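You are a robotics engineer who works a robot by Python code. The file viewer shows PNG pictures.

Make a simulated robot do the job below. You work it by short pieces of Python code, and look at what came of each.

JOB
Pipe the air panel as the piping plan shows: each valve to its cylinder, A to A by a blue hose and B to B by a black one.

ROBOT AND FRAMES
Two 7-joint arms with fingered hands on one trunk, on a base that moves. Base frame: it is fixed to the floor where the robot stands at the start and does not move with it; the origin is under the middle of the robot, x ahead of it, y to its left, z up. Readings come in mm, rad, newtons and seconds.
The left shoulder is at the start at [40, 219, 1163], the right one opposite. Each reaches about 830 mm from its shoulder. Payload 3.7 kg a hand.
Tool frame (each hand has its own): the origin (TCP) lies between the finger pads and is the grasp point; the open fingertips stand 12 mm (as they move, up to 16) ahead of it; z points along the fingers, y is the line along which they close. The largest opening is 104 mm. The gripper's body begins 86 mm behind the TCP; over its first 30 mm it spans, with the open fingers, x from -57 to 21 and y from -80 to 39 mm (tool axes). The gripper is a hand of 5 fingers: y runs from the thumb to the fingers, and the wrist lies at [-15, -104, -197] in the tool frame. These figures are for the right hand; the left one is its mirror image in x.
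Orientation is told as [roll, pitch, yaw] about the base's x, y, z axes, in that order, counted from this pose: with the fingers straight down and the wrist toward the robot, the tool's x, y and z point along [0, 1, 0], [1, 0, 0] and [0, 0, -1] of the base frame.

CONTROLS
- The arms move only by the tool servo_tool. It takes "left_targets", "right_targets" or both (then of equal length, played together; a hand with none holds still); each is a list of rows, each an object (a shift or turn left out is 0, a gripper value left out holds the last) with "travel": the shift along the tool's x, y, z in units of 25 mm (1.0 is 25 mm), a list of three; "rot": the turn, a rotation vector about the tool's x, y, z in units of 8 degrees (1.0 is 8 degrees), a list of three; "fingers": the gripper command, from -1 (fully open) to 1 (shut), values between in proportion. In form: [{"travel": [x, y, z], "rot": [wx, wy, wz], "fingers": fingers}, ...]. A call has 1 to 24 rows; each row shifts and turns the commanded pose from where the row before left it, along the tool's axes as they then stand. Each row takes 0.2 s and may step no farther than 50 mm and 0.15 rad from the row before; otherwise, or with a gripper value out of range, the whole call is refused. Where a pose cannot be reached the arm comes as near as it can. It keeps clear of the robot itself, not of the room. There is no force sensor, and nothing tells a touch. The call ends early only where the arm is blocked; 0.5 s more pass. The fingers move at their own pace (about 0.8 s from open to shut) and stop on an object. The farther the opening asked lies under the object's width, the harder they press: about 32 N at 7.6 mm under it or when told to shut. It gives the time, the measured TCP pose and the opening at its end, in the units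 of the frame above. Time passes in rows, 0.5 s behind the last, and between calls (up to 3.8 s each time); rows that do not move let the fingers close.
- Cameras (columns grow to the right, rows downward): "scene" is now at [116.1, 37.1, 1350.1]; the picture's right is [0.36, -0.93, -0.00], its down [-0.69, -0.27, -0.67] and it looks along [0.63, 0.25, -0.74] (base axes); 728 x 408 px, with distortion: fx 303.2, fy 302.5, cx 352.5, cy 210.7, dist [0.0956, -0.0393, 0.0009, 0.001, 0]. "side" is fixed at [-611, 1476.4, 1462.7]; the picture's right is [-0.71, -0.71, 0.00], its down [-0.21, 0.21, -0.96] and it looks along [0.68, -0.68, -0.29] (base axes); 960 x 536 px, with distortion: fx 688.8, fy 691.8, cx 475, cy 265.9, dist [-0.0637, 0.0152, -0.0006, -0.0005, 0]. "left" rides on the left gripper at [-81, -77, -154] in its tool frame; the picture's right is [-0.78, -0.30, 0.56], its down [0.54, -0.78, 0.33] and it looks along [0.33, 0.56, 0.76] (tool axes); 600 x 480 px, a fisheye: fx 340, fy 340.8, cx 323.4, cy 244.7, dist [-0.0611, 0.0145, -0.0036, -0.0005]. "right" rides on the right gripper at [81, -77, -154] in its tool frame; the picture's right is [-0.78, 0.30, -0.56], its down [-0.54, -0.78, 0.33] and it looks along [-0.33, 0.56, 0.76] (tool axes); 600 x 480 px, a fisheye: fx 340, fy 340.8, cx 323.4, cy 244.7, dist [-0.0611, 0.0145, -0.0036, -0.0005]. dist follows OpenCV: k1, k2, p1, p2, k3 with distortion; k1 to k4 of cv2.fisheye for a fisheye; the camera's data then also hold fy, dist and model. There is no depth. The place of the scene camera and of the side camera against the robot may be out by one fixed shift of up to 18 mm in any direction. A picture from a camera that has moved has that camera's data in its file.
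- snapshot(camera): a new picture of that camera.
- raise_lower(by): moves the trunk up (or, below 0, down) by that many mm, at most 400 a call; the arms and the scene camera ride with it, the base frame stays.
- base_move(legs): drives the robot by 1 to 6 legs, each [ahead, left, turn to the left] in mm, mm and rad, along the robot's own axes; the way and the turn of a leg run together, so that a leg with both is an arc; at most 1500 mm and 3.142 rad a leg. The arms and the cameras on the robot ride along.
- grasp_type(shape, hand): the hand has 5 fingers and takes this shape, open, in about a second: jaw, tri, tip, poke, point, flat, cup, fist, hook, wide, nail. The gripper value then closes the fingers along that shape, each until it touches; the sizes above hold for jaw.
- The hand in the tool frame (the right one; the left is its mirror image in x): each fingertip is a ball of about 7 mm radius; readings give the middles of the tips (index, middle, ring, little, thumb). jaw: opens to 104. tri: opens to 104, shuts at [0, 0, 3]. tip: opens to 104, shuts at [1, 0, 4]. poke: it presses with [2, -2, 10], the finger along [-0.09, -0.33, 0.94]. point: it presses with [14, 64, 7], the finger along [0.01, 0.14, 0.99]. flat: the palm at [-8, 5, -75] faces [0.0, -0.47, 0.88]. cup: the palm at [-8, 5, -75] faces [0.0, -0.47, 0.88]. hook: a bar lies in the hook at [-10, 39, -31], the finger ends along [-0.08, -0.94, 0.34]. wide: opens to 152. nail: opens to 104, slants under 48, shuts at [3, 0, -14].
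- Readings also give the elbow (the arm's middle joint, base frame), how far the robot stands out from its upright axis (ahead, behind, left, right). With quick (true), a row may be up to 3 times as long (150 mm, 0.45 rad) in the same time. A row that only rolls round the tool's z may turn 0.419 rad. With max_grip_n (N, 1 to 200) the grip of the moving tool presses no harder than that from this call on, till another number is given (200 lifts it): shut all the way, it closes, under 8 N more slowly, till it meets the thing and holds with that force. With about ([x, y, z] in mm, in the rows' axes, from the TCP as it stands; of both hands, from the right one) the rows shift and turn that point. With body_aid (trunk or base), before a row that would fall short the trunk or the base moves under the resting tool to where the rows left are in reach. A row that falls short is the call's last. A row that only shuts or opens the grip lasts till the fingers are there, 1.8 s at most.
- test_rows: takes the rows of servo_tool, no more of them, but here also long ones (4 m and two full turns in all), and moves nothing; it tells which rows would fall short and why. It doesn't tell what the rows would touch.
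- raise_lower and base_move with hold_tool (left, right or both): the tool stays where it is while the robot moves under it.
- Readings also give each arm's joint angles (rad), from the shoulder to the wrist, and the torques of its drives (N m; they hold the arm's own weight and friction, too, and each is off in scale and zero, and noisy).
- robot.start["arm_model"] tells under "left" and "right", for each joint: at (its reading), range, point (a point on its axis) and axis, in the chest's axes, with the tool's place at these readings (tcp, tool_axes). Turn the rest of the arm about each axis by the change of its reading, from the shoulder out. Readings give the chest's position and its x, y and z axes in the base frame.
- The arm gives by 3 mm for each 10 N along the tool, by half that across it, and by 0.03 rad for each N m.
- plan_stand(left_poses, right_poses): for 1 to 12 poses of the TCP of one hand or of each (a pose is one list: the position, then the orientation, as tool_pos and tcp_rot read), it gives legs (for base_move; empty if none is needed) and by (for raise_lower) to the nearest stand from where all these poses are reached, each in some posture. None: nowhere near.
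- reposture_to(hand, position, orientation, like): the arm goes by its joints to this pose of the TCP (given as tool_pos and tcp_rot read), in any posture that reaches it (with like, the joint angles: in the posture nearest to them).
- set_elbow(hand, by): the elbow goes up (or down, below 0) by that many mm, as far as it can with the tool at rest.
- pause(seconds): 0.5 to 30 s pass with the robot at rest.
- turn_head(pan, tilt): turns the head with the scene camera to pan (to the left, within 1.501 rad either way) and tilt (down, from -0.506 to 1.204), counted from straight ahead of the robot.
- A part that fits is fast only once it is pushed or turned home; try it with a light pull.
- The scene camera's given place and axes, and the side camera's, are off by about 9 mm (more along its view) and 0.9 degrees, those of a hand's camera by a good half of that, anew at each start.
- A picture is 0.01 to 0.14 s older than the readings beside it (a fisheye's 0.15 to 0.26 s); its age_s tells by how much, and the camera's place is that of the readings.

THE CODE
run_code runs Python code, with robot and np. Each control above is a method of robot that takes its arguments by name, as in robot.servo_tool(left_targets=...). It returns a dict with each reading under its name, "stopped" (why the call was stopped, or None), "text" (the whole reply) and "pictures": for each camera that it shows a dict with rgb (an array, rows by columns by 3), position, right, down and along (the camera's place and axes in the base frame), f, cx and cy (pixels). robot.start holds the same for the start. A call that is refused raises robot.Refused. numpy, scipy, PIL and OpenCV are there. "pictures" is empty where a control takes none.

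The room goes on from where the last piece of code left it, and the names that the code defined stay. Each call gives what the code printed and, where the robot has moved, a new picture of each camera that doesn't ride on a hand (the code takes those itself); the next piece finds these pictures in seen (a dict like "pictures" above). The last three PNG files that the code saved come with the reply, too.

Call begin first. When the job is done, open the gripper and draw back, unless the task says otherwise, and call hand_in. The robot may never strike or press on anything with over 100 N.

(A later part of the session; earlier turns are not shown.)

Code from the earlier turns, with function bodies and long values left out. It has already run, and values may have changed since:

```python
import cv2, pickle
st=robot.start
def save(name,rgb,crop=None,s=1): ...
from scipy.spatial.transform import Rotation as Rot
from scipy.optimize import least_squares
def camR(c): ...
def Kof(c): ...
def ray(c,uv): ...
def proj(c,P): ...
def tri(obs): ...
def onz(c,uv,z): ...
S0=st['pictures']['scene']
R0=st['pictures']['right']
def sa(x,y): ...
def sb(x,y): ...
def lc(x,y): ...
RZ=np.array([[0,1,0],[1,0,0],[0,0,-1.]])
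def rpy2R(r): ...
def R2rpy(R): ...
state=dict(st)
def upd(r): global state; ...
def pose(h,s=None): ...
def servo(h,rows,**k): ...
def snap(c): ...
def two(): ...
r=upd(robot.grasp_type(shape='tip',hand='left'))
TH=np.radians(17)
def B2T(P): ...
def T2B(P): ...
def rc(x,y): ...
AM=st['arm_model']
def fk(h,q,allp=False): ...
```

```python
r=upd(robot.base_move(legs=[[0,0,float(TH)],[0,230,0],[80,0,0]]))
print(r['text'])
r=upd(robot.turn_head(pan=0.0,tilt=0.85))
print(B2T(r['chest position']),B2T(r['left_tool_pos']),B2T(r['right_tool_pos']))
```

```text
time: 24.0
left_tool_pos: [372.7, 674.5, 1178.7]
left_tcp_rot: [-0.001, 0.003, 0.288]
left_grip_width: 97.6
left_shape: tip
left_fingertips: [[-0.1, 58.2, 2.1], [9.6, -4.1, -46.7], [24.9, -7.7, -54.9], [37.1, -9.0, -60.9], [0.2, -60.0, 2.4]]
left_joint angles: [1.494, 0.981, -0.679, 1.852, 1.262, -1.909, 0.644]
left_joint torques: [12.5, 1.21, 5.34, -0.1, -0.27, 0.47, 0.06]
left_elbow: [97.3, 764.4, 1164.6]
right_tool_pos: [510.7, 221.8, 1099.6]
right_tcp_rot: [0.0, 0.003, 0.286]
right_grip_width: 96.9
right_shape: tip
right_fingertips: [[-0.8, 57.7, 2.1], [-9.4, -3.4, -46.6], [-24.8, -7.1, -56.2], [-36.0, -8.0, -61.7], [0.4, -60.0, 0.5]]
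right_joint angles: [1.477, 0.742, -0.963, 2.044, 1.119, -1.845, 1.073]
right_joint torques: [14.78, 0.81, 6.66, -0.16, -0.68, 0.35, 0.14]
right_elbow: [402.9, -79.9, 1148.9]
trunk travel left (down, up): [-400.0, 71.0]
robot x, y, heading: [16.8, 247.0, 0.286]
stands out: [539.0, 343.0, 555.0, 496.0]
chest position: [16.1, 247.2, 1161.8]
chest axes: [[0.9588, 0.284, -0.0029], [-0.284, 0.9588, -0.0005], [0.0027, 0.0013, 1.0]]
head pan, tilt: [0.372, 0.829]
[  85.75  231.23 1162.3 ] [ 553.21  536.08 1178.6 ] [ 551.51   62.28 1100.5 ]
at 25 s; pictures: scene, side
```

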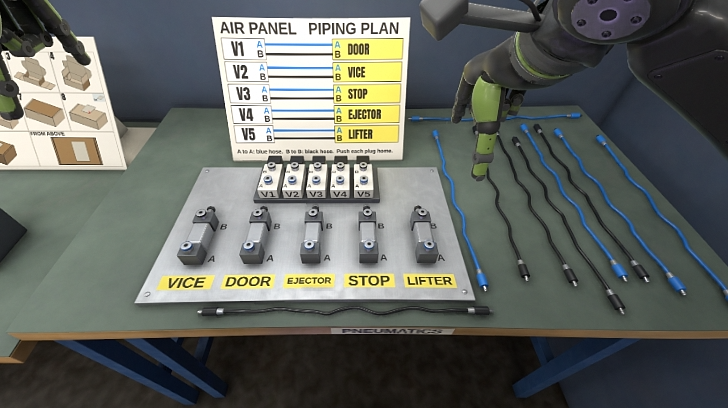

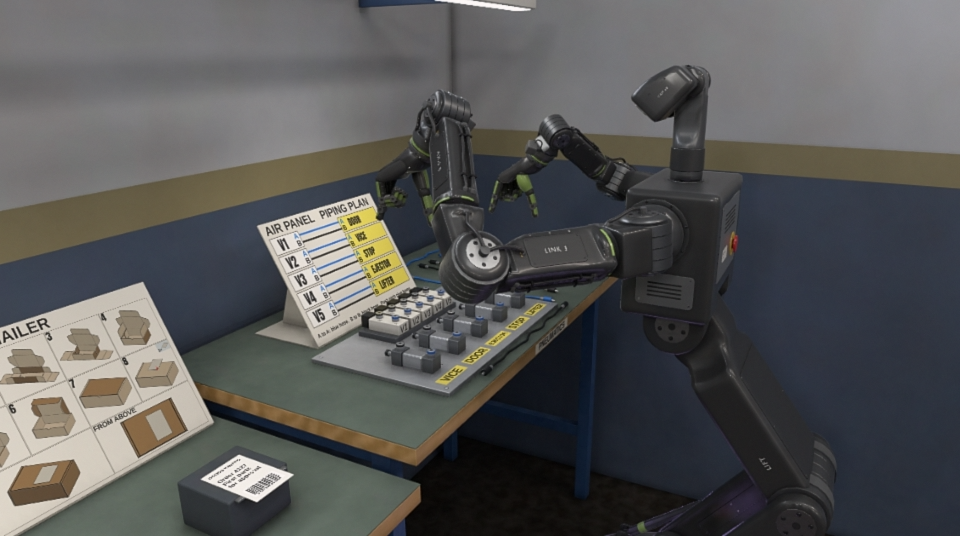

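```python
RT=Rot.from_euler('z',TH).as_matrix()
def poseT(h,s=None):
    P,R=pose(h,s); return RT.T@P,RT.T@R
def camT(c):
    c=dict(c)
    for k in ['position','right','down','along']: c[k]=RT.T@np.array(c[k],float)
    return c
def mkrows(P0,R0,way,step=30,rstep=0.12,n=None):
    rows=[]
    for (P1,R1) in way:
        P1=np.array(P1,float); rv=Rot.from_matrix(R0.T@R1).as_rotvec()
        k=n or max(1,int(np.ceil(max(np.linalg.norm(P1-P0)/step,np.linalg.norm(rv)/rstep))))
        dP=(P1-P0)/k; dR=Rot.from_rotvec(rv/k).as_matrix()
        for i in range(k):
            rows.append({'travel':[float(x) for x in R0.T@dP/25],'rot':[float(x) for x in np.degrees(rv/k)/8]})
            R0=R0@dR
        P0=P1; R0=R1
    return rows
def move(h,P=None,R=None,f=None,step=30,rstep=0.12,way=None,**k):
    P0,R0=poseT(h)
    if way is None: way=[(P0 if P is None else np.array(P,float),R0 if R is None else R)]
    rows=mkrows(P0,R0,way,step,rstep)
    if f is not None: rows[0]['fingers']=f
    for i in range(0,len(rows),24):
        r=servo(h,rows[i:i+24],**k)
        if r.get('stopped'): break
    P1,R1=poseT(h); e=way[-1][0]-P1; er=np.degrees(Rot.from_matrix(R1.T@way[-1][1]).magnitude())
    if np.linalg.norm(e)>3 or er>1.5: print('miss',h,e,round(er,1))
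    return r
def test(h,way):
    P0,R0=poseT(h); rows=mkrows(P0,R0,way,150,0.4)
    return robot.test_rows(**{h+'_targets':rows[:24]})['text']
def Rins(h,az,phi=45):
    # plug axis straight down; fingers lean toward azimuth az (deg, 0=away from robot, 90=left)
    a=np.radians(az); p=np.radians(phi); hv=np.array([np.cos(a),np.sin(a),0]); Z=np.array([0,0,1.])
    z=np.sin(p)*hv-np.cos(p)*Z; x=np.cos(p)*hv+np.sin(p)*Z
    if h=='left': x=-x
    return np.array([x,np.cross(z,x),z]).T
def Rpick(h,az,phi=45):
    # plug lies flat with its tip toward azimuth az
    return Rins(h,az+180,phi-90)
def shot(c):
    p=camT(snap(c)); p['name']=c
    if c in('left','right'): p['tool']=poseT(c)
    p['pan']=state['head pan, tilt']
    return p
def still(t=0.5): upd(robot.pause(seconds=t))
print(test('right',[(np.array([600,250,1020.]),Rins('right',90))]))
r=move('right',[600,250,1020.],Rins('right',90))
print(state['right_joint angles'],B2T(state['right_elbow']),poseT('right'))
c=shot('right'); save('a.png',c['rgb'],None,2)
P,R=c['tool']; print((c['position']-P)@R, R.T@camR(c))
```

```text
every row is in reach
right fingertips at the last pose, as now bent (base frame): [[557.0, 434.0, 1018.0], [509.0, 376.0, 1046.0], [512.0, 359.0, 1041.0], [514.0, 347.0, 1038.0], [444.0, 398.0, 1019.0]]
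[1.035, 0.529, -0.935, 1.918, 0.862, -1.115, 1.424] [ 368.93 -133.71 1031.5 ] (array([ 601.12,  249.87, 1018.  ]), array([[ 0.  ,  1.  , -0.01],
       [ 0.71,  0.  ,  0.7 ],
       [ 0.7 , -0.  , -0.71]]))
[  81.49  -78.14 -155.86] [[-0.78 -0.53 -0.33]
 [ 0.3  -0.78  0.56]
 [-0.56  0.33  0.76]]
at 30 s; pictures: scene, side, a.png
```

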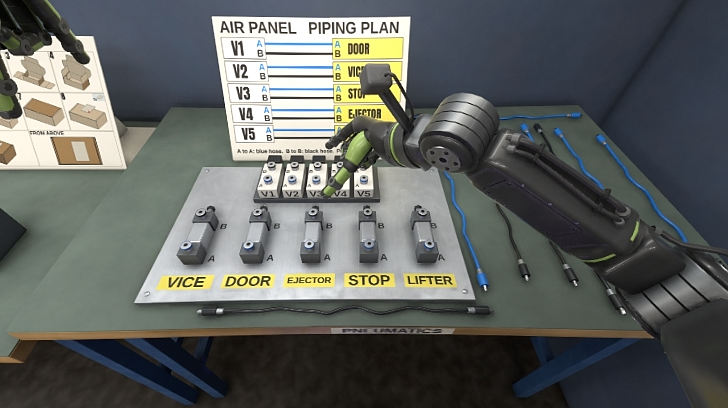

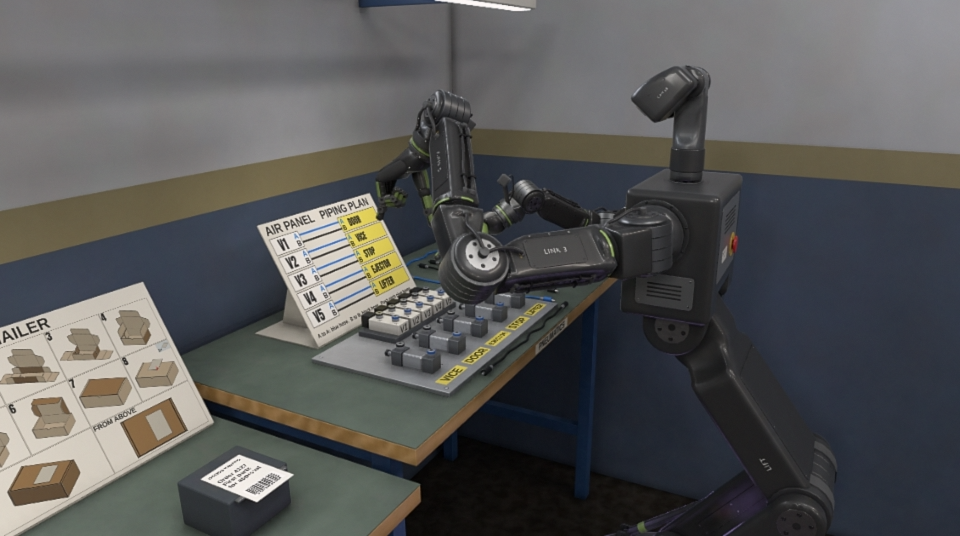

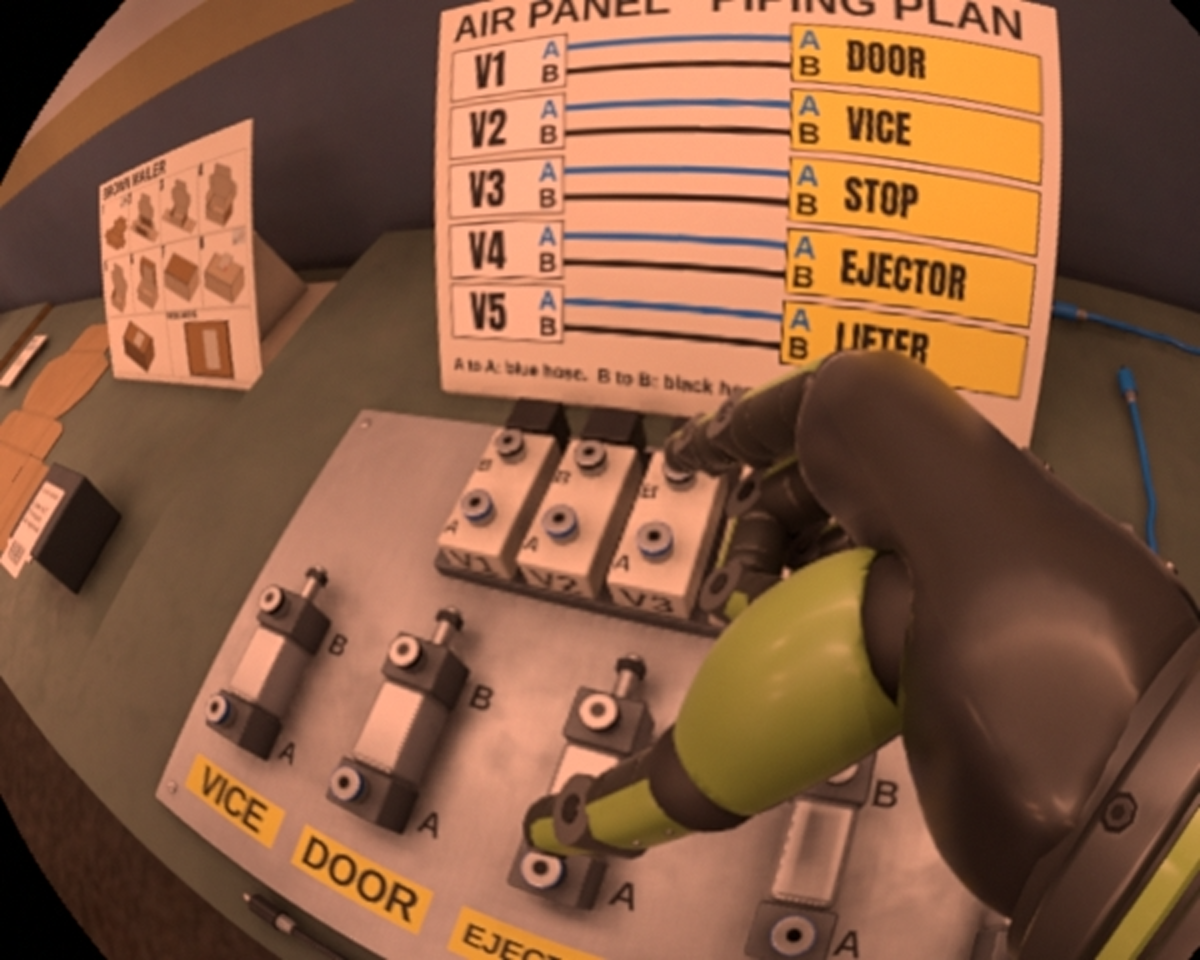

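```python
views=[c]
def Rv(h,az,phi,tilt=0):
    R=Rins(h,az,phi); return R@Rot.from_euler('x',tilt,degrees=True).as_matrix()
for P,az,phi,tl in [([600,400,990],90,45,0),([690,360,990],90,45,0),([690,230,990],90,45,0),([690,110,990],90,45,0),([560,100,990],90,45,0),([560,0,1000],90,45,0),([600,130,1000],115,45,0),([620,250,1000],120,25,0),([600,280,1000],60,45,0),([620,180,1000],60,30,0),([560,200,1000],90,10,-10),([560,60,1010],90,10,-10),([640,220,1010],90,60,0),([560,300,990],90,45,0)]:
    r=move('right',P,Rv('right',az,phi,tl)); still()
    c=shot('right'); views.append(c); Pp,R=c['tool']
    print(np.round((c['position']-Pp)@R,2),np.degrees(Rot.from_matrix(R.T@camR(c)).as_rotvec()),Pp,B2T(state['right_elbow']))
r=move('right',[540,-20,1060],Rins('right',90,30))
def mosaic(ims,n):
    h=max(i.shape[0] for i in ims); w=max(i.shape[1] for i in ims)
    o=np.zeros((h*((len(ims)+n-1)//n),w*n,3),np.uint8)
    for k,i in enumerate(ims): o[h*(k//n):h*(k//n)+i.shape[0],w*(k%n):w*(k%n)+i.shape[1]]=i
    return o
save('a.png',mosaic([v['rgb'] for v in views],5),None,0.5)
```

```text
[  82.19  -77.   -153.82] [-38.66  38.52 143.71] [599.16 401.47 990.5 ] [ 403.44   -7.48 1013.8 ]
[  81.41  -76.36 -155.07] [-38.66  38.56 143.66] [688.71 360.91 990.8 ] [ 413.16  -18.09 1040.  ]
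miss right [-2.45  4.29 -0.3 ] 0.3
[  80.6   -78.66 -153.32] [-38.72  38.46 143.6 ] [692.57 225.78 990.3 ] [ 383.15 -116.93 1035.9 ]
[  82.35  -78.16 -154.32] [-38.81  38.56 143.62] [690.63 110.3  990.1 ] [ 340.2 -183.9 1044.4]
miss right [ 1.72 -2.56 -2.  ] 0.2
[  80.52  -76.39 -153.65] [-38.6   38.22 143.74] [557.93 102.45 992.3 ] [ 258.6 -253.8 1047.1]
[  81.66  -76.8  -153.99] [-38.76  38.53 143.7 ] [560.58  -0.73 998.8 ] [ 201.87 -290.2  1097.  ]
[  81.48  -77.22 -153.46] [-38.63  38.55 143.59] [600.58 131.14 999.3 ] [ 331.82 -195.56 1040.5 ]
[  80.22  -76.73 -153.77] [-38.28  38.45 143.51] [ 619.3   250.16 1000.  ] [ 404.   -105.53 1076.7 ]
[  81.03  -79.18 -153.42] [-38.46  38.59 143.67] [ 602.24  278.49 1000.  ] [ 387.68  -63.83 1002.6 ]
miss right [ 1.71 -1.88  2.8 ] 0.1
[  82.05  -76.48 -154.92] [-38.72  38.53 143.62] [618.48 182.13 997.4 ] [ 386.46 -115.02 1041.8 ]
miss right [-1.69  1.13 -3.5 ] 0.3
[  81.65  -77.78 -153.63] [-38.61  38.5  143.62] [ 561.91  198.91 1003.4 ] [ 395.37 -120.77 1071.8 ]
[  82.24  -77.69 -154.14] [-38.71  38.49 143.68] [ 560.28   59.17 1011.6 ] [ 301.12 -240.24 1088.9 ]
miss right [ 1.62 -2.27  1.2 ] 0.2
[  80.63  -78.11 -155.49] [-38.57  38.63 143.61] [ 638.64  222.08 1008.5 ] [ 337.88 -160.71 1006.2 ]
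[  79.58  -77.48 -153.91] [-38.59  38.49 143.63] [559.55 299.28 988.9 ] [ 368.32 -106.96  998.3 ]
at 67 s; pictures: scene, side, a.png
```

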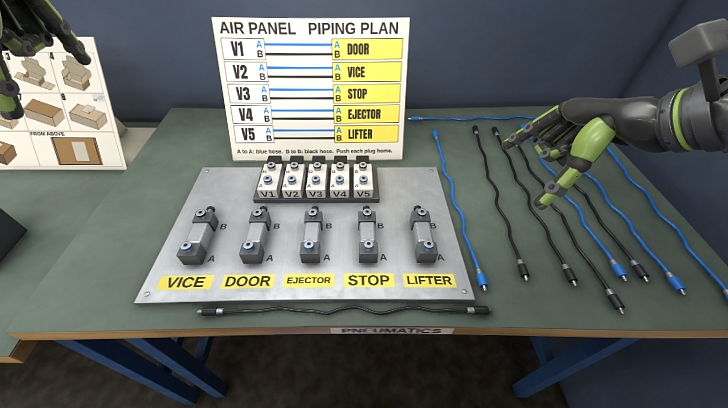

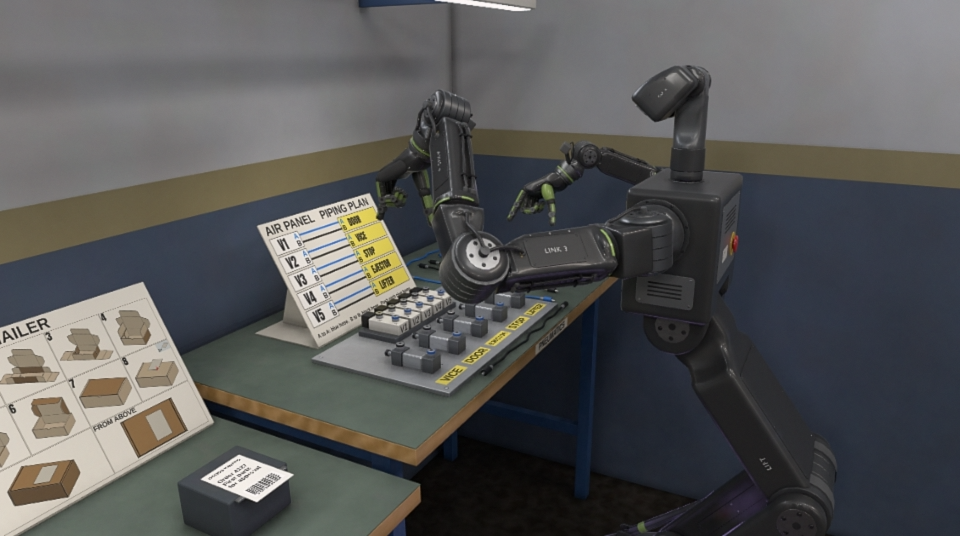

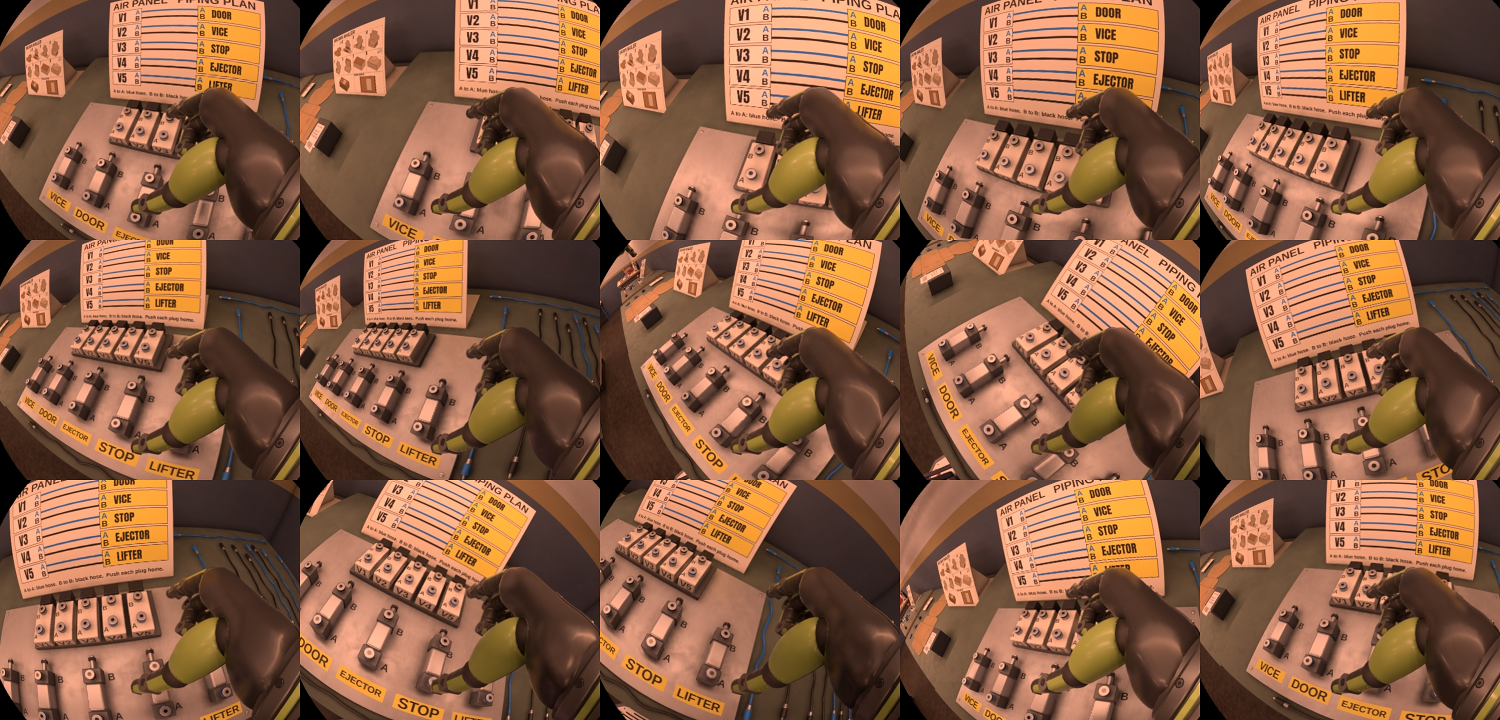

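```python
lviews=[]
for P,az,phi,tl in [([600,520,1030],-90,30,0),([600,450,1000],-90,45,0),([690,500,990],-90,45,0),([690,380,990],-90,45,0),([600,300,990],-90,45,0),([560,600,990],-90,45,0),([600,500,1000],-115,45,0),([620,380,1000],-120,25,0),([600,350,1000],-60,45,0),([620,480,1000],-60,30,0),([560,450,1000],-90,10,-10),([560,600,1010],-90,10,-10),([640,450,1010],-90,60,0),([600,600,1000],-40,60,0)]:
    r=move('left',P,Rv('left',az,phi,tl)); still()
    c=shot('left'); lviews.append(c); Pp,R=c['tool']
    print(np.round((c['position']-Pp)@R,2),np.degrees(Rot.from_matrix(R.T@camR(c)).as_rotvec()),Pp,B2T(state['left_elbow']))
r=move('left',[540,640,1060],Rins('left',-90,30))
save('a.png',mosaic([v['rgb'] for v in lviews],5),None,0.5)
```

```text
[ -82.17  -75.81 -154.34] [ -38.67  -38.47 -143.66] [ 598.01  519.14 1030.6 ] [ 237.88  742.49 1094.7 ]
[ -81.2   -77.55 -155.43] [ -38.55  -38.69 -143.56] [ 598.62  450.67 1000.4 ] [ 240.67  727.   1064.  ]
miss left [-3.   -1.81 -1.5 ] 0.3
[ -80.18  -76.17 -152.79] [ -38.5   -38.51 -143.58] [692.75 501.68 991.8 ] [ 305.65  686.43 1046.5 ]
[ -82.14  -77.06 -153.83] [ -38.68  -38.46 -143.6 ] [689.62 380.29 990.  ] [ 333.96  656.23 1036.2 ]
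miss left [-1.15  4.55  0.9 ] 0.4
[ -80.58  -75.91 -154.27] [ -38.72  -38.53 -143.46] [601.43 295.68 989.4 ] [ 317.26  658.41 1014.2 ]
miss left [-2.18 -2.04 -0.3 ] 0.4
[ -82.53  -76.51 -152.42] [ -38.51  -38.5  -143.75] [562.2  602.77 990.4 ] [ 162.34  765.28 1126.  ]
miss left [ 3.37 -0.95  0.5 ] 0.4
[ -82.02  -77.34 -153.61] [ -38.65  -38.47 -143.56] [598.05 500.1  999.3 ] [ 283.26  704.88 1057.9 ]
[ -81.88  -76.41 -153.42] [ -38.72  -38.47 -143.57] [ 620.3   380.67 1002.  ] [ 341.56  660.92 1068.  ]
[ -81.44  -77.12 -152.79] [ -38.54  -38.43 -143.63] [598.36 348.59 998.1 ] [ 303.37  661.19 1007.3 ]
miss left [ 3.24 -0.26 -0.3 ] 0.5
[ -81.81  -76.14 -152.19] [ -38.51  -38.49 -143.73] [ 617.06  479.86 1000.2 ] [ 268.58  712.93 1062.1 ]
[ -80.34  -77.79 -153.2 ] [ -38.64  -38.43 -143.68] [ 562.63  449.23 1000.1 ] [ 264.37  724.15 1076.7 ]
miss left [-1.62  0.82  2.4 ] 0.1
[ -81.3   -75.94 -155.85] [ -38.6   -38.41 -143.62] [ 561.76  598.93 1007.7 ] [ 160.59  765.71 1153.6 ]
miss left [ 5.24 -2.59 -1.3 ] 0.2
[ -80.9   -74.64 -153.77] [ -38.66  -38.55 -143.58] [ 634.79  452.69 1011.2 ] [ 251.82  718.99 1054.6 ]
miss left [-4.81 -1.24 -1.4 ] 0.2
[ -79.74  -77.7  -155.56] [ -38.66  -38.35 -143.7 ] [ 604.88  601.12 1001.5 ] [ 146.33  765.25 1160.4 ]
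miss left [4.17 1.04 1.3 ] 0.2
at 108 s; pictures: scene, side, a.png
```

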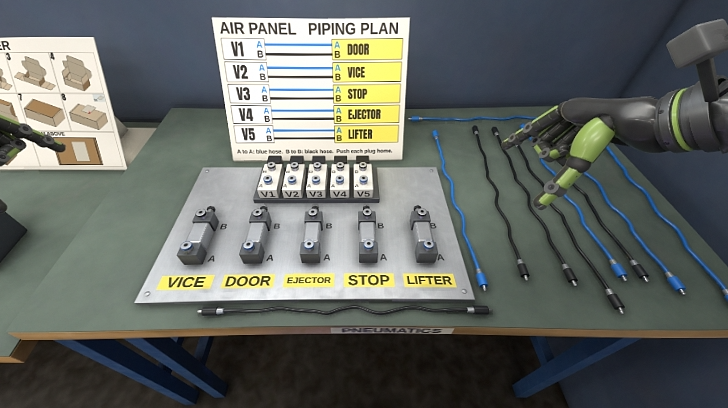

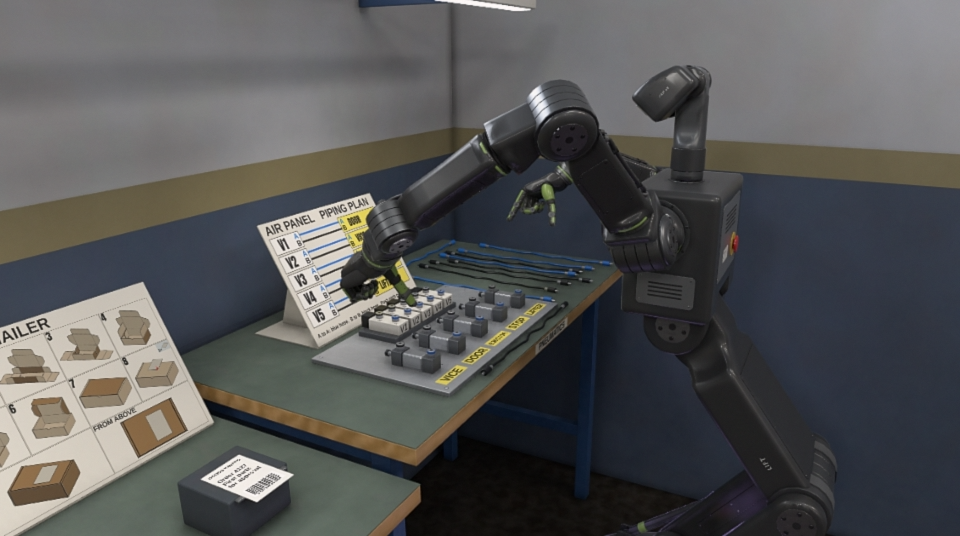

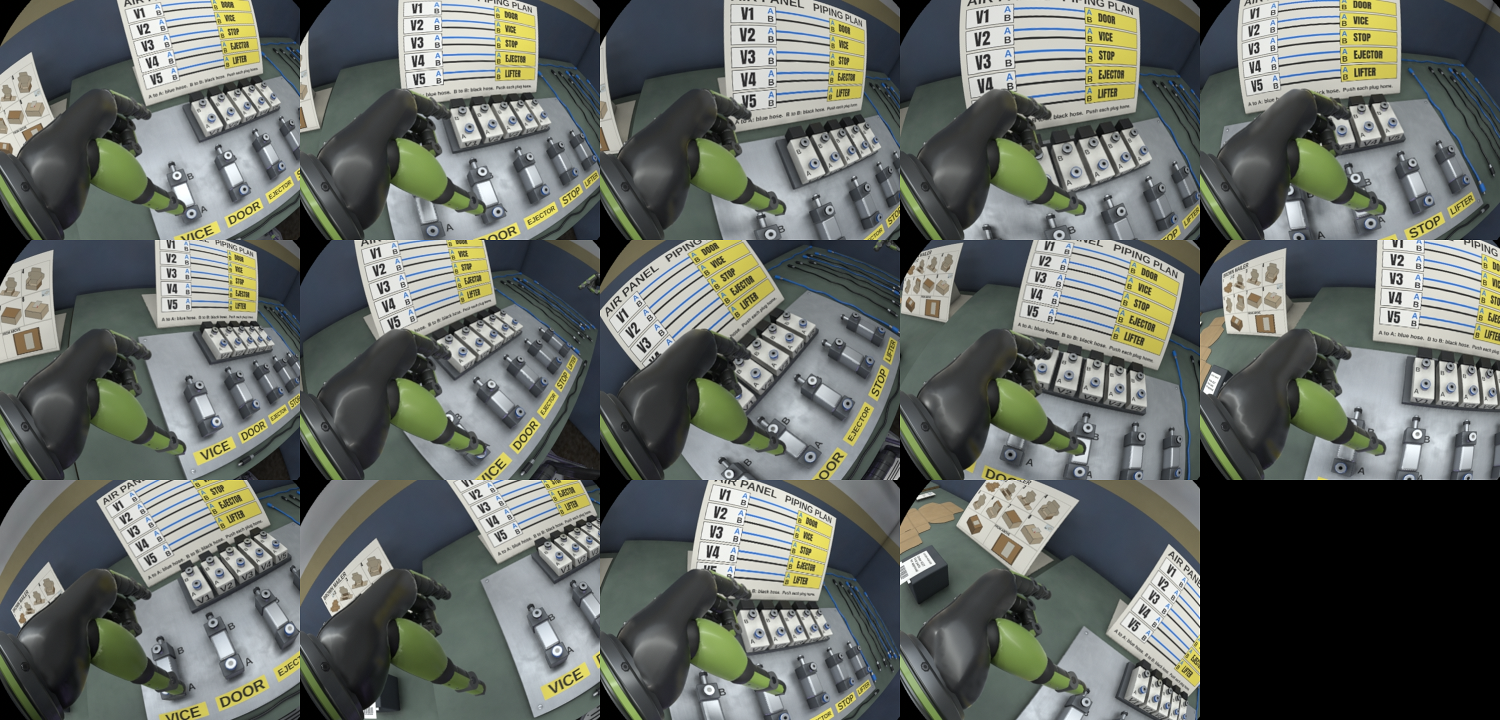

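```python
CY=['VICE','DOOR','EJECTOR','STOP','LIFTER']
ports={}
for i,n in enumerate(CY):
    ports[n+'A']=np.array([522,527-107.6*i,895.]); ports[n+'B']=np.array([599,526-107.3*i,895.])
for i in range(5):
    ports['V%dA'%(i+1)]=np.array([697,420-52*i,895.]); ports['V%dB'%(i+1)]=np.array([743,419-51.8*i,895.])
def rect(c,P,half=20,res=4,e1=(0,-1,0),e2=(-1,0,0),half2=None):
    half2=half2 or half
    g1=(np.arange(int(2*half*res))+.5)/res-half; g2=(np.arange(int(2*half2*res))+.5)/res-half2
    X,Y=np.meshgrid(g1,g2)
    Q=np.array(P,float)+X[...,None]*np.array(e1,float)+Y[...,None]*np.array(e2,float)
    uv=proj(c,Q.reshape(-1,3)).reshape(*X.shape,2).astype(np.float32)
    return cv2.remap(c['rgb'],uv[...,0],uv[...,1],cv2.INTER_CUBIC)
sel=[views[0],views[3],views[4],views[5],views[8],lviews[1],lviews[3],lviews[7],lviews[9]]
nm=['DOORA','DOORB','EJECTORB','STOPB','V1A','V1B','V2A','V3A','V4B','V5A']
save('a.png',mosaic([rect(v,ports[n],20,3.5) for v in sel for n in nm],10))
```

```text
at 108 s; pictures: a.png
```

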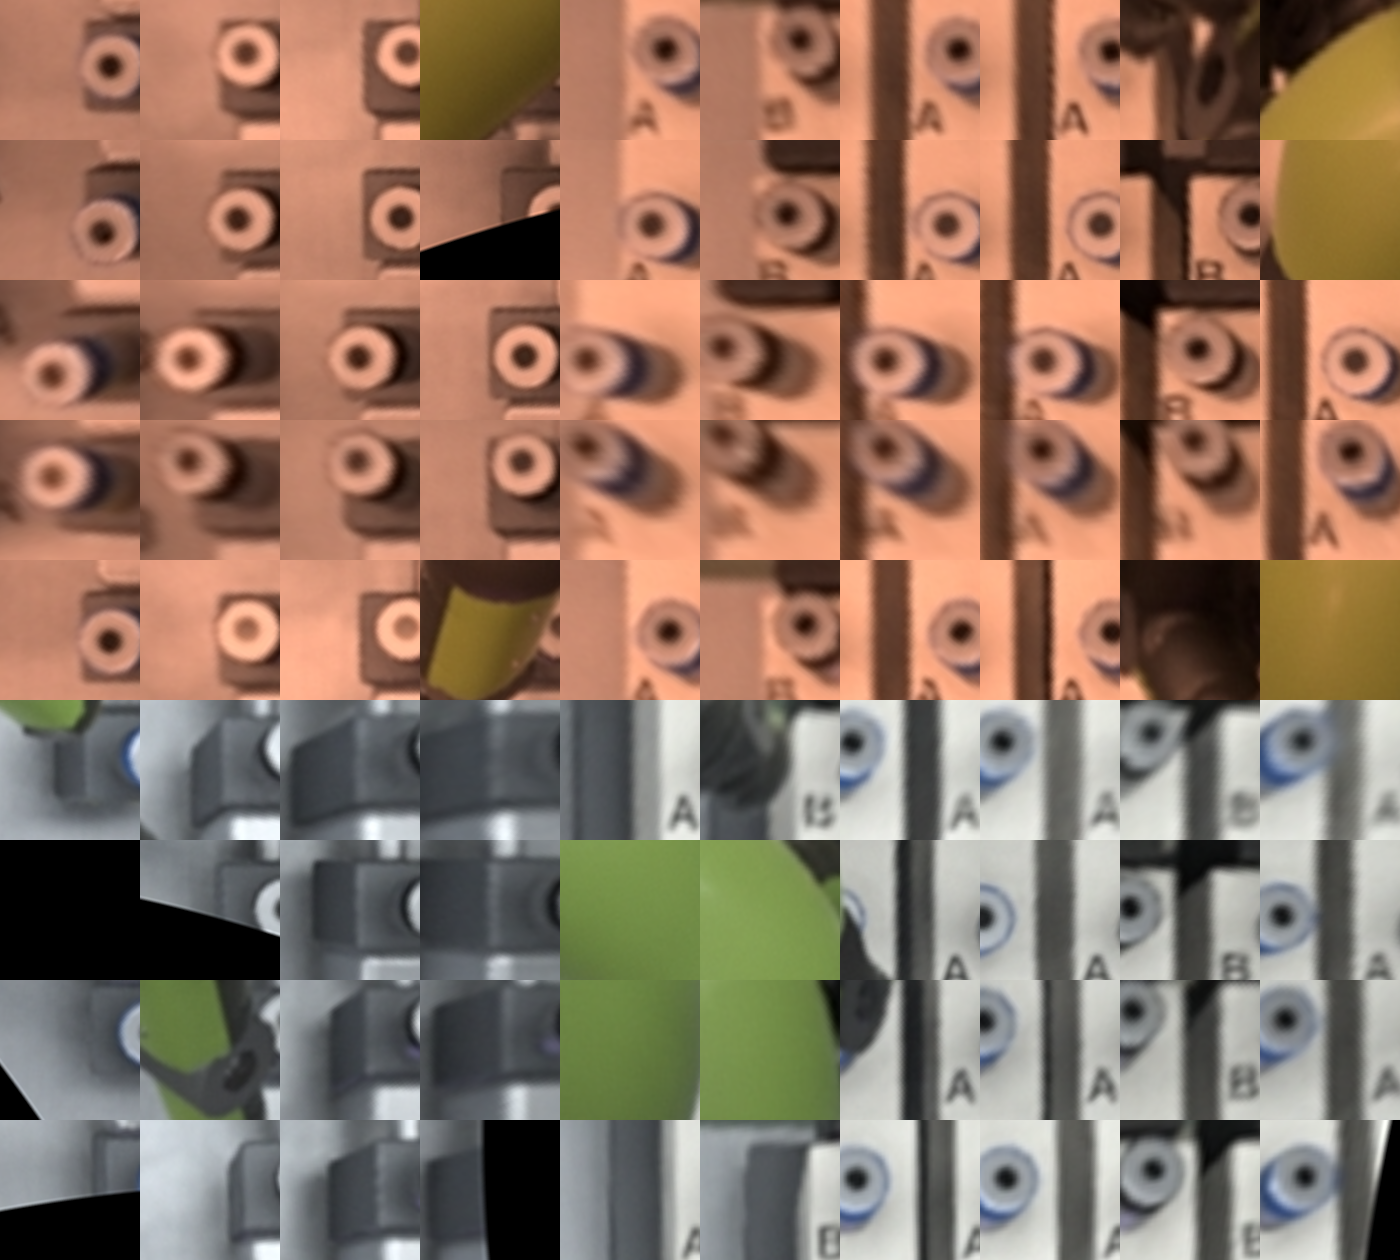

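```python
def ringT(res=4,ri=3.2,ro=7.0,bl=1.0):
    n=int(ro*res); g=np.arange(-n,n+1)/res; X,Y=np.meshgrid(g,g); r=np.hypot(X,Y)
    T=1/(1+np.exp(-(r-ri)/(bl*.55))); return T.astype(np.float32),(r<=ro-0.6).astype(np.float32)
TT,TM=ringT()
def findport(c,P,search=10,res=4):
    half=search+7.125
    im=rect(c,P,half,res); g=im.astype(np.float32).mean(2)
    m=cv2.matchTemplate(g,TT,cv2.TM_CCOEFF_NORMED,mask=TM); m[~np.isfinite(m)]=-1
    j,i=np.unravel_index(m.argmax(),m.shape)
    if not(0<i<m.shape[1]-1 and 0<j<m.shape[0]-1): return None,0
    di=.5*(m[j,i-1]-m[j,i+1])/(m[j,i-1]-2*m[j,i]+m[j,i+1]); dj=.5*(m[j-1,i]-m[j+1,i])/(m[j-1,i]-2*m[j,i]+m[j+1,i])
    n=TT.shape[0]//2
    x=(i+di+n+.5)/res-half; y=(j+dj+n+.5)/res-half
    pt=g[j:j+2*n+1,i:i+2*n+1]
    if pt[TM>0].std()<6: return None,0
    Q=np.array(P)+np.array([-y,-x,0]); return proj(c,Q),float(m[j,i])
for n in ports: ports[n]+=np.array([0,-20,10.])
HE={'left':np.zeros(6),'right':np.zeros(6),'scene':np.zeros(6),'side':np.zeros(6)}
def corr(c,x=None,extra=None):
    x=HE[c['name']] if x is None else x
    R=camR(c); c=dict(c); p=c['position']+R@x[:3]; R=R@Rot.from_rotvec(x[3:]*1e-3).as_matrix()
    if extra is not None:
        p=p+extra[:3]; R=Rot.from_rotvec(extra[3:]*1e-3).as_matrix()@R
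    c['position']=p; c['right'],c['down'],c['along']=R.T; return c
allv=views+lviews; PN=list(ports)
def detect(search,thr):
    O=[]
    for k,v in enumerate(allv):
        c=corr(v)
        for j,n in enumerate(PN):
            uv=proj(c,ports[n]); d=ports[n]-c['position']
            if not(15<uv[0]<585 and 15<uv[1]<465) or np.linalg.norm(d)>430: continue
            u,s=findport(c,ports[n],search)
            if u is not None and s>thr: O.append((k,j,u))
    return O
def ba(O,pv=None):
    byv={}
    for k,j,u in O: byv.setdefault(k,[]).append((j,u))
    ks=sorted(byv)
    def res(x):
        he={'right':x[:6],'left':x[6:12]}; Pp=x[12:72].reshape(20,3); out=[]
        for ii,k in enumerate(ks):
            e=x[72+6*ii:78+6*ii] if pv else None
            c=corr(allv[k],he[allv[k]['name']],e); js=[j for j,u in byv[k]]
            out.append((proj(c,Pp[js])-np.array([u for j,u in byv[k]])).ravel())
        out.append(x[:12]*.02)
        if pv: out.append((x[72:].reshape(-1,6)*0.25/np.array([pv[0]]*3+[pv[1]]*3)).ravel())
        return np.concatenate(out)
    x0=np.r_[HE['right'],HE['left'],np.array([ports[n] for n in PN]).ravel(),np.zeros(6*len(ks) if pv else 0)]
    s=least_squares(res,x0,loss='soft_l1',f_scale=1.0,max_nfev=25)
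    HE['right']=s.x[:6];HE['left']=s.x[6:12]
    for j,n in enumerate(PN): ports[n]=s.x[12+3*j:15+3*j].copy()
    rr=res(s.x)[:2*len(O)]; print(len(O),'median',np.median(np.abs(rr)),'rms',rr.std(),HE['right'],HE['left'])
    return s,ks
O=detect(16,0.9); s,ks=ba(O)
O=detect(5,0.9); s,ks=ba(O)
for n in PN: print(n,ports[n])
```

```text
273 median 0.45580673040008435 rms 0.6423724971463385 [ 1.2   0.95  9.8  -3.74 15.32 -4.89] [ 2.85 -1.07 10.17 -6.51  5.53  1.31]
320 median 0.4414708071825686 rms 0.6350564675556172 [ 1.3   1.22  9.77 -3.26 15.04 -4.84] [ 3.36 -0.47 10.25 -4.84  4.59  2.26]
VICEA [529.31 496.45 903.19]
VICEB [604.44 496.94 902.73]
DOORA [528.95 391.69 903.08]
DOORB [604.23 391.8  903.19]
EJECTORA [529.02 287.01 903.12]
EJECTORB [604.23 287.02 903.23]
STOPA [529.18 182.08 903.11]
STOPB [604.03 182.11 903.41]
LIFTERA [529.1   76.76 903.13]
LIFTERB [604.2   77.   903.21]
V1A [691.29 386.9  911.17]
V1B [735.31 387.11 911.13]
V2A [691.18 337.05 911.27]
V2B [735.19 337.15 911.18]
V3A [691.18 287.2  911.26]
V3B [735.13 287.19 911.17]
V4A [691.2  237.2  911.12]
V4B [735.22 237.18 911.14]
V5A [691.12 187.25 911.29]
V5B [735.2  187.2  911.21]
at 108 s; pictures: none, as the robot has not moved
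```

```python
s,ks=ba(O,(0.8,2.0))
E=s.x[72:].reshape(-1,6); print('per-view std',E.std(0))
for n in PN: print(n,ports[n],end='; ')
# is the noise of the camera place the same as that of the TCP reading?
for h,vs in(('right',views),('left',lviews)):
    a=[];b=[];rr=[]
    for ii,k in enumerate(ks):
        v=allv[k]
        if v['name']!=h: continue
        c=corr(v,None,E[ii]); P,R=v['tool']
        a.append((c['position']-P)@R); b.append((corr(v)['position']-P)@R); rr.append(Rot.from_matrix(R.T@camR(c)).as_rotvec())
    print('\n',h,np.mean(a,0),np.std(a,0),np.mean(b,0),np.std(b,0),np.std(rr,0)*1e3)
sc=shot('scene'); 
def fitcam(c,names=None,search=14,thr=0.8):
    cc=corr(c); ob=[]
    for n in names or PN:
        u,s_=findport(cc,ports[n],search)
        if u is not None and s_>thr: ob.append((n,u))
    return ob
def sa2(x,y): return np.array([x,y],float)
save('a.png',mosaic([rect(sc,ports[n],25,3) for n in PN],10))
```

```text
320 median 0.034060466659497024 rms 0.05559562220609385 [ 1.66  1.11 10.16 -4.6  13.01 -3.5 ] [ 2.81  0.31 10.34 -2.89  6.02  2.71]
per-view std [0.49 0.5  0.49 0.71 0.8  0.83]
VICEA [529.07 497.06 903.08]; VICEB [604.19 497.1  903.04]; DOORA [529.03 392.15 903.05]; DOORB [604.09 392.17 903.09]; EJECTORA [528.91 287.22 903.09]; EJECTORB [604.03 287.26 903.15]; STOPA [528.89 182.3  903.02]; STOPB [603.96 182.3  903.12]; LIFTERA [528.77  77.19 903.06]; LIFTERB [603.88  77.38 903.16]; V1A [690.97 387.18 911.3 ]; V1B [734.9  387.24 911.25]; V2A [690.95 337.24 911.28]; V2B [734.89 337.25 911.22]; V3A [690.92 287.29 911.18]; V3B [734.86 287.33 911.23]; V4A [690.93 237.34 911.27]; V4B [734.85 237.37 911.22]; V5A [690.92 187.38 911.19]; V5B [734.84 187.41 911.24]; 
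 right [  75.99  -72.2  -147.  ] [0.71 0.63 0.48] [  75.99  -72.2  -147.01] [0.78 0.83 0.77] [1.55 1.23 0.97]

 left [ -79.86  -71.91 -144.27] [0.57 0.43 0.71] [ -79.86  -71.91 -144.28] [0.82 0.86 1.12] [1.12 1.26 1.07]
at 110 s; pictures: a.png
```

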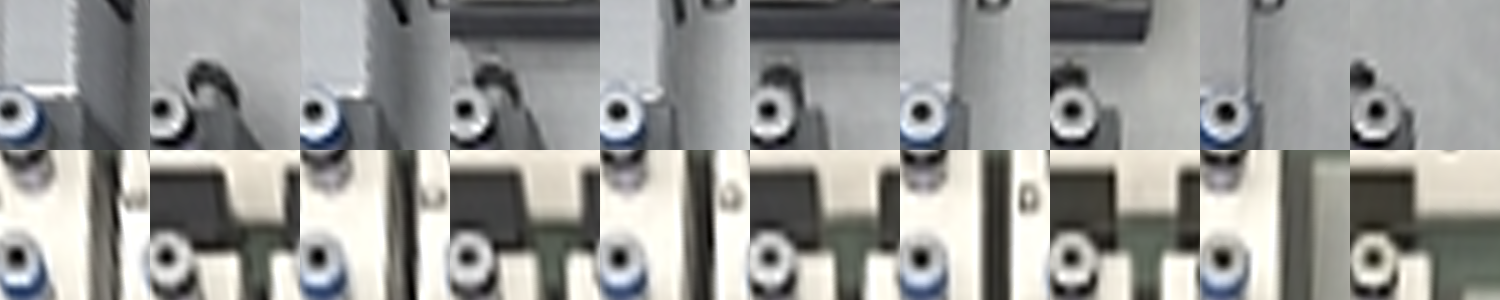

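```python
CT={}
for h in('right','left'):
    a=[];rr=[]
    for ii,k in enumerate(ks):
        v=allv[k]
        if v['name']!=h: continue
        c=corr(v,None,E[ii]); P,R=v['tool']; a.append((c['position']-P)@R); rr.append(R.T@camR(c))
    CT[h]=(np.mean(a,0),Rot.from_matrix(np.array(rr)).mean().as_matrix())
def setpose(c,p,R):
    c=dict(c); c['position']=np.array(p,float); c['right'],c['down'],c['along']=R.T; return c
def cam2tool(c):
    t,Rc=CT[c['name']]; R=camR(c)@Rc.T; return c['position']-R@t,R
def tool2cam(c,P,R):
    t,Rc=CT[c['name']]; return setpose(c,P+R@t,R@Rc)
used=set()
def localize(c,sig=(0.5,1.0),search=4,thr=0.9,verbose=False,maxd=480):
    c0=corr(c)
    if 'tool' in c:
        c1=tool2cam(c,*c['tool']); c0=setpose(c,(c0['position']+c1['position'])/2,Rot.from_matrix([camR(c0),camR(c1)]).mean().as_matrix())
    ob=[]; H,W=c['rgb'].shape[:2]
    for n in PN:
        if n in used: continue
        uv=proj(c0,ports[n])
        if not(12<uv[0]<W-12 and 12<uv[1]<H-12) or np.linalg.norm(ports[n]-c0['position'])>maxd: continue
        u,s_=findport(c0,ports[n],search)
        if u is not None and s_>thr: ob.append((n,u))
    c0['nports']=len(ob)
    if not ob: return c0
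    Pp=np.array([ports[n] for n,u in ob]); U=np.array([u for n,u in ob]); sg=np.array([sig[0]]*3+[sig[1]]*3)
    def res(e): return np.r_[(proj(corr(c0,np.zeros(6),e),Pp)-U).ravel()/0.12,e/sg]
    s_=least_squares(res,np.zeros(6),loss='soft_l1',f_scale=2.5)
    if verbose: print(c['name'],len(ob),'ports, corr',s_.x,'rms px',round(0.12*s_.fun[:-6].std(),2))
    return corr(c0,np.zeros(6),s_.x)
HE['scene']=np.zeros(6)
c1=localize(sc,(15,20),search=24,thr=0.7,verbose=True,maxd=900)
def sethe(raw,good):
    R=camR(raw); HE[raw['name']]=np.r_[R.T@(good['position']-raw['position']),1e3*Rot.from_matrix(R.T@camR(good)).as_rotvec()]
sethe(sc,c1); c1=localize(sc,(15,20),search=5,thr=0.75,verbose=True,maxd=900); sethe(sc,c1); print(HE['scene'])
def look(n,**k):
    c=shot(n)
    if n=='scene': return localize(c,(1.5,2),thr=0.78,maxd=900,**k)
    return localize(c,**k)
r=move('right',[520,-40,960],Rins('right',90,30)); still(); p1=look('right',verbose=True)
r=move('right',[520,-130,950],Rins('right',90,45)); still(); p2=look('right',verbose=True)
save('a.png',np.hstack([p1['rgb'],p2['rgb']]),None,1.3)
save('b.png',np.hstack([rect(p,[475,-25,866],25,8,half2=45) for p in(p1,p2,c1)]))
```

```text
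scene 20 ports, corr [ 14.22 -19.46  -7.79   1.11  -5.63   2.75] rms px 0.04
scene 20 ports, corr [ 0.02 -0.06 -0.    0.09  0.02  0.06] rms px 0.04
[19.43 -5.67 15.34  5.6  -2.78 -1.31]
miss right [0.18 0.34 3.5 ] 0.3
right 11 ports, corr [ 0.49  0.45  0.73  0.81 -1.08  0.41] rms px 0.05
miss right [ 1.4   1.89 -4.1 ] 0.3
right 4 ports, corr [ 0.03 -0.11  0.16  0.29 -0.18 -0.41] rms px 0.04
at 117 s; pictures: scene, side, a.png, b.png
```

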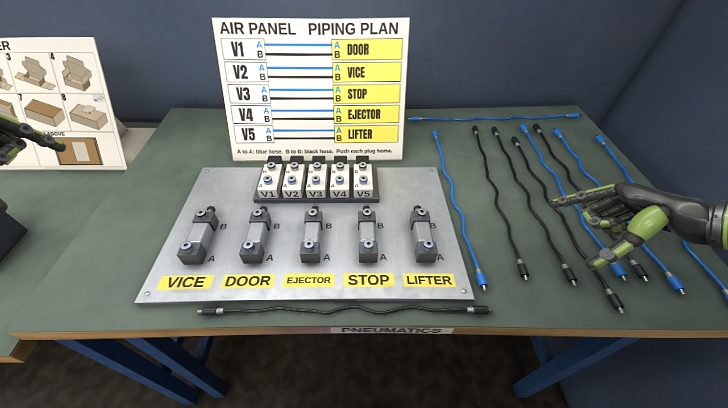

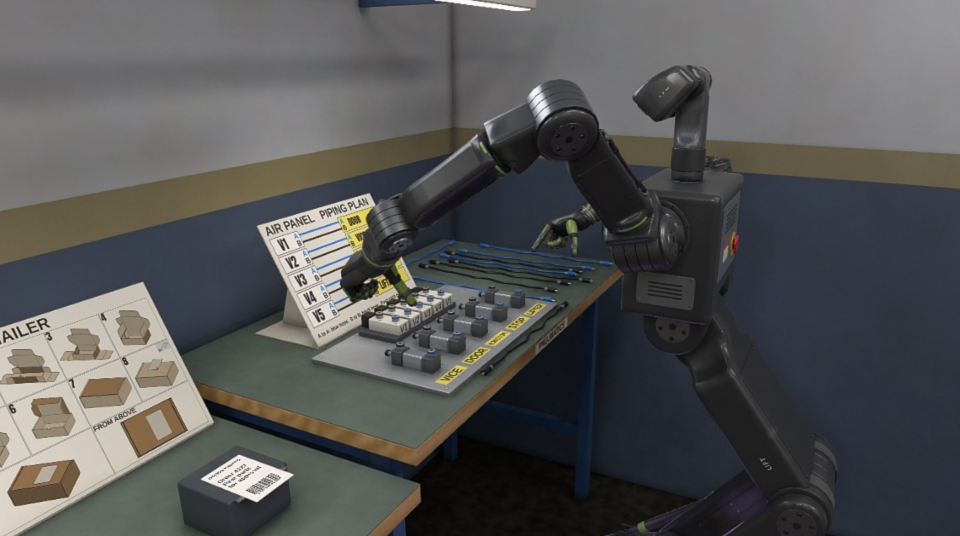

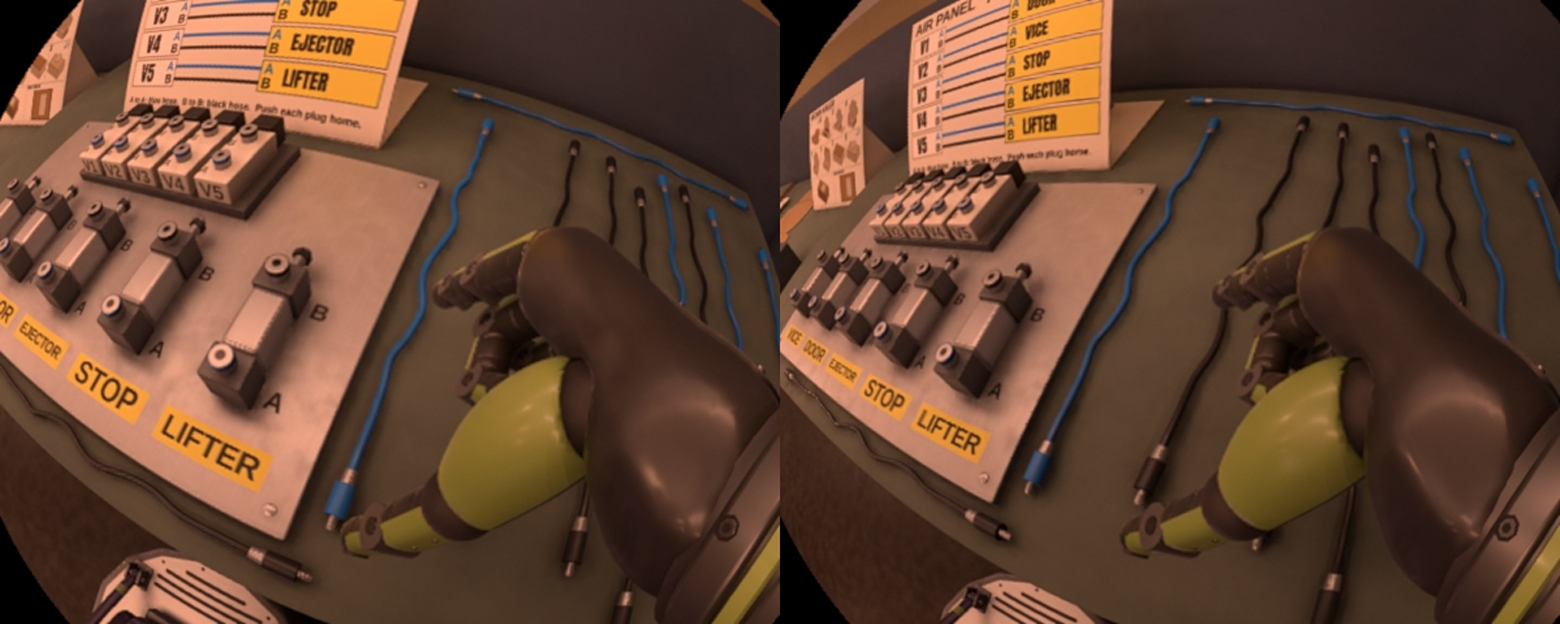

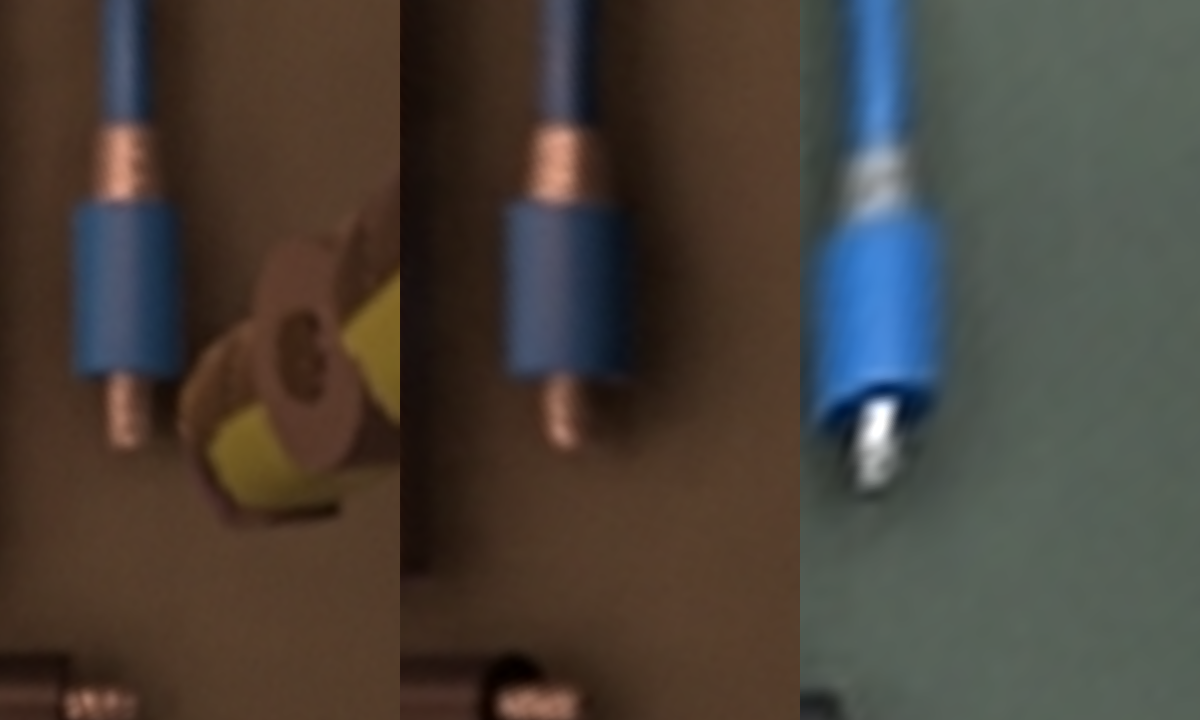

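```python
def rp(c,P,x,y,half,res,half2=None,e1=(0,-1,0),e2=(-1,0,0)):
    half2=half2 or half
    return proj(c,np.array(P,float)+((x+.5)/res-half)*np.array(e1)+((y+.5)/res-half2)*np.array(e2))
Pq=[475,-25,866]
print(tri([(p1,rp(p1,Pq,127,290,25,8,45)),(p2,rp(p2,Pq,168,291,25,8,45)),(c1,rp(c1,Pq,81,305,25,8,45))]))
print(tri([(p1,rp(p1,Pq,127,440,25,8,45)),(p2,rp(p2,Pq,163,440,25,8,45)),(c1,rp(c1,Pq,73,478,25,8,45))]))
print('screw',tri([(p1,(270/1.3,510/1.3)),(p2,((985-780)/1.3,478/1.3))]))
print('plan corners',[onz(c1,p,853) for p in [(233,161),(403,160)]])
print(tri([(c1,(410,17)),(corr(views[0]),(1057/2,8/2))]))
Rp=Rpick('right',180); print(Rp)
print(test('right',[(np.array([500,-30,1000.]),Rins('right',45,20)),(np.array([490,-20,1000.]),Rpick('right',-135)),(np.array([484,-15,950.]),Rp),(np.array([484,-15,862.]),Rp)]))
```

```text
(array([485.5 , -14.67, 857.  ]), [0.7, 0.8, 0.8])
(array([465.59, -14.18, 855.78]), [0.6, 0.4, 0.2])
screw (array([461.76,  22.39, 856.86]), [0.2, 0.2])
plan corners [array([815.31, 504.62, 853.  ]), array([818.72,  82.71, 853.  ])]
(array([ 957.02,   87.71, 1118.62]), [0.2, 0.4])
[[ 0.71 -0.   -0.71]
 [-0.   -1.    0.  ]
 [-0.71  0.   -0.71]]
every row is in reach
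right fingertips at the last pose, as now bent (base frame): [[485.0, 73.0, 860.0], [494.0, 141.0, 901.0], [488.0, 142.0, 918.0], [485.0, 142.0, 930.0], [451.0, 187.0, 860.0]]
at 119 s; pictures: scene, side
```

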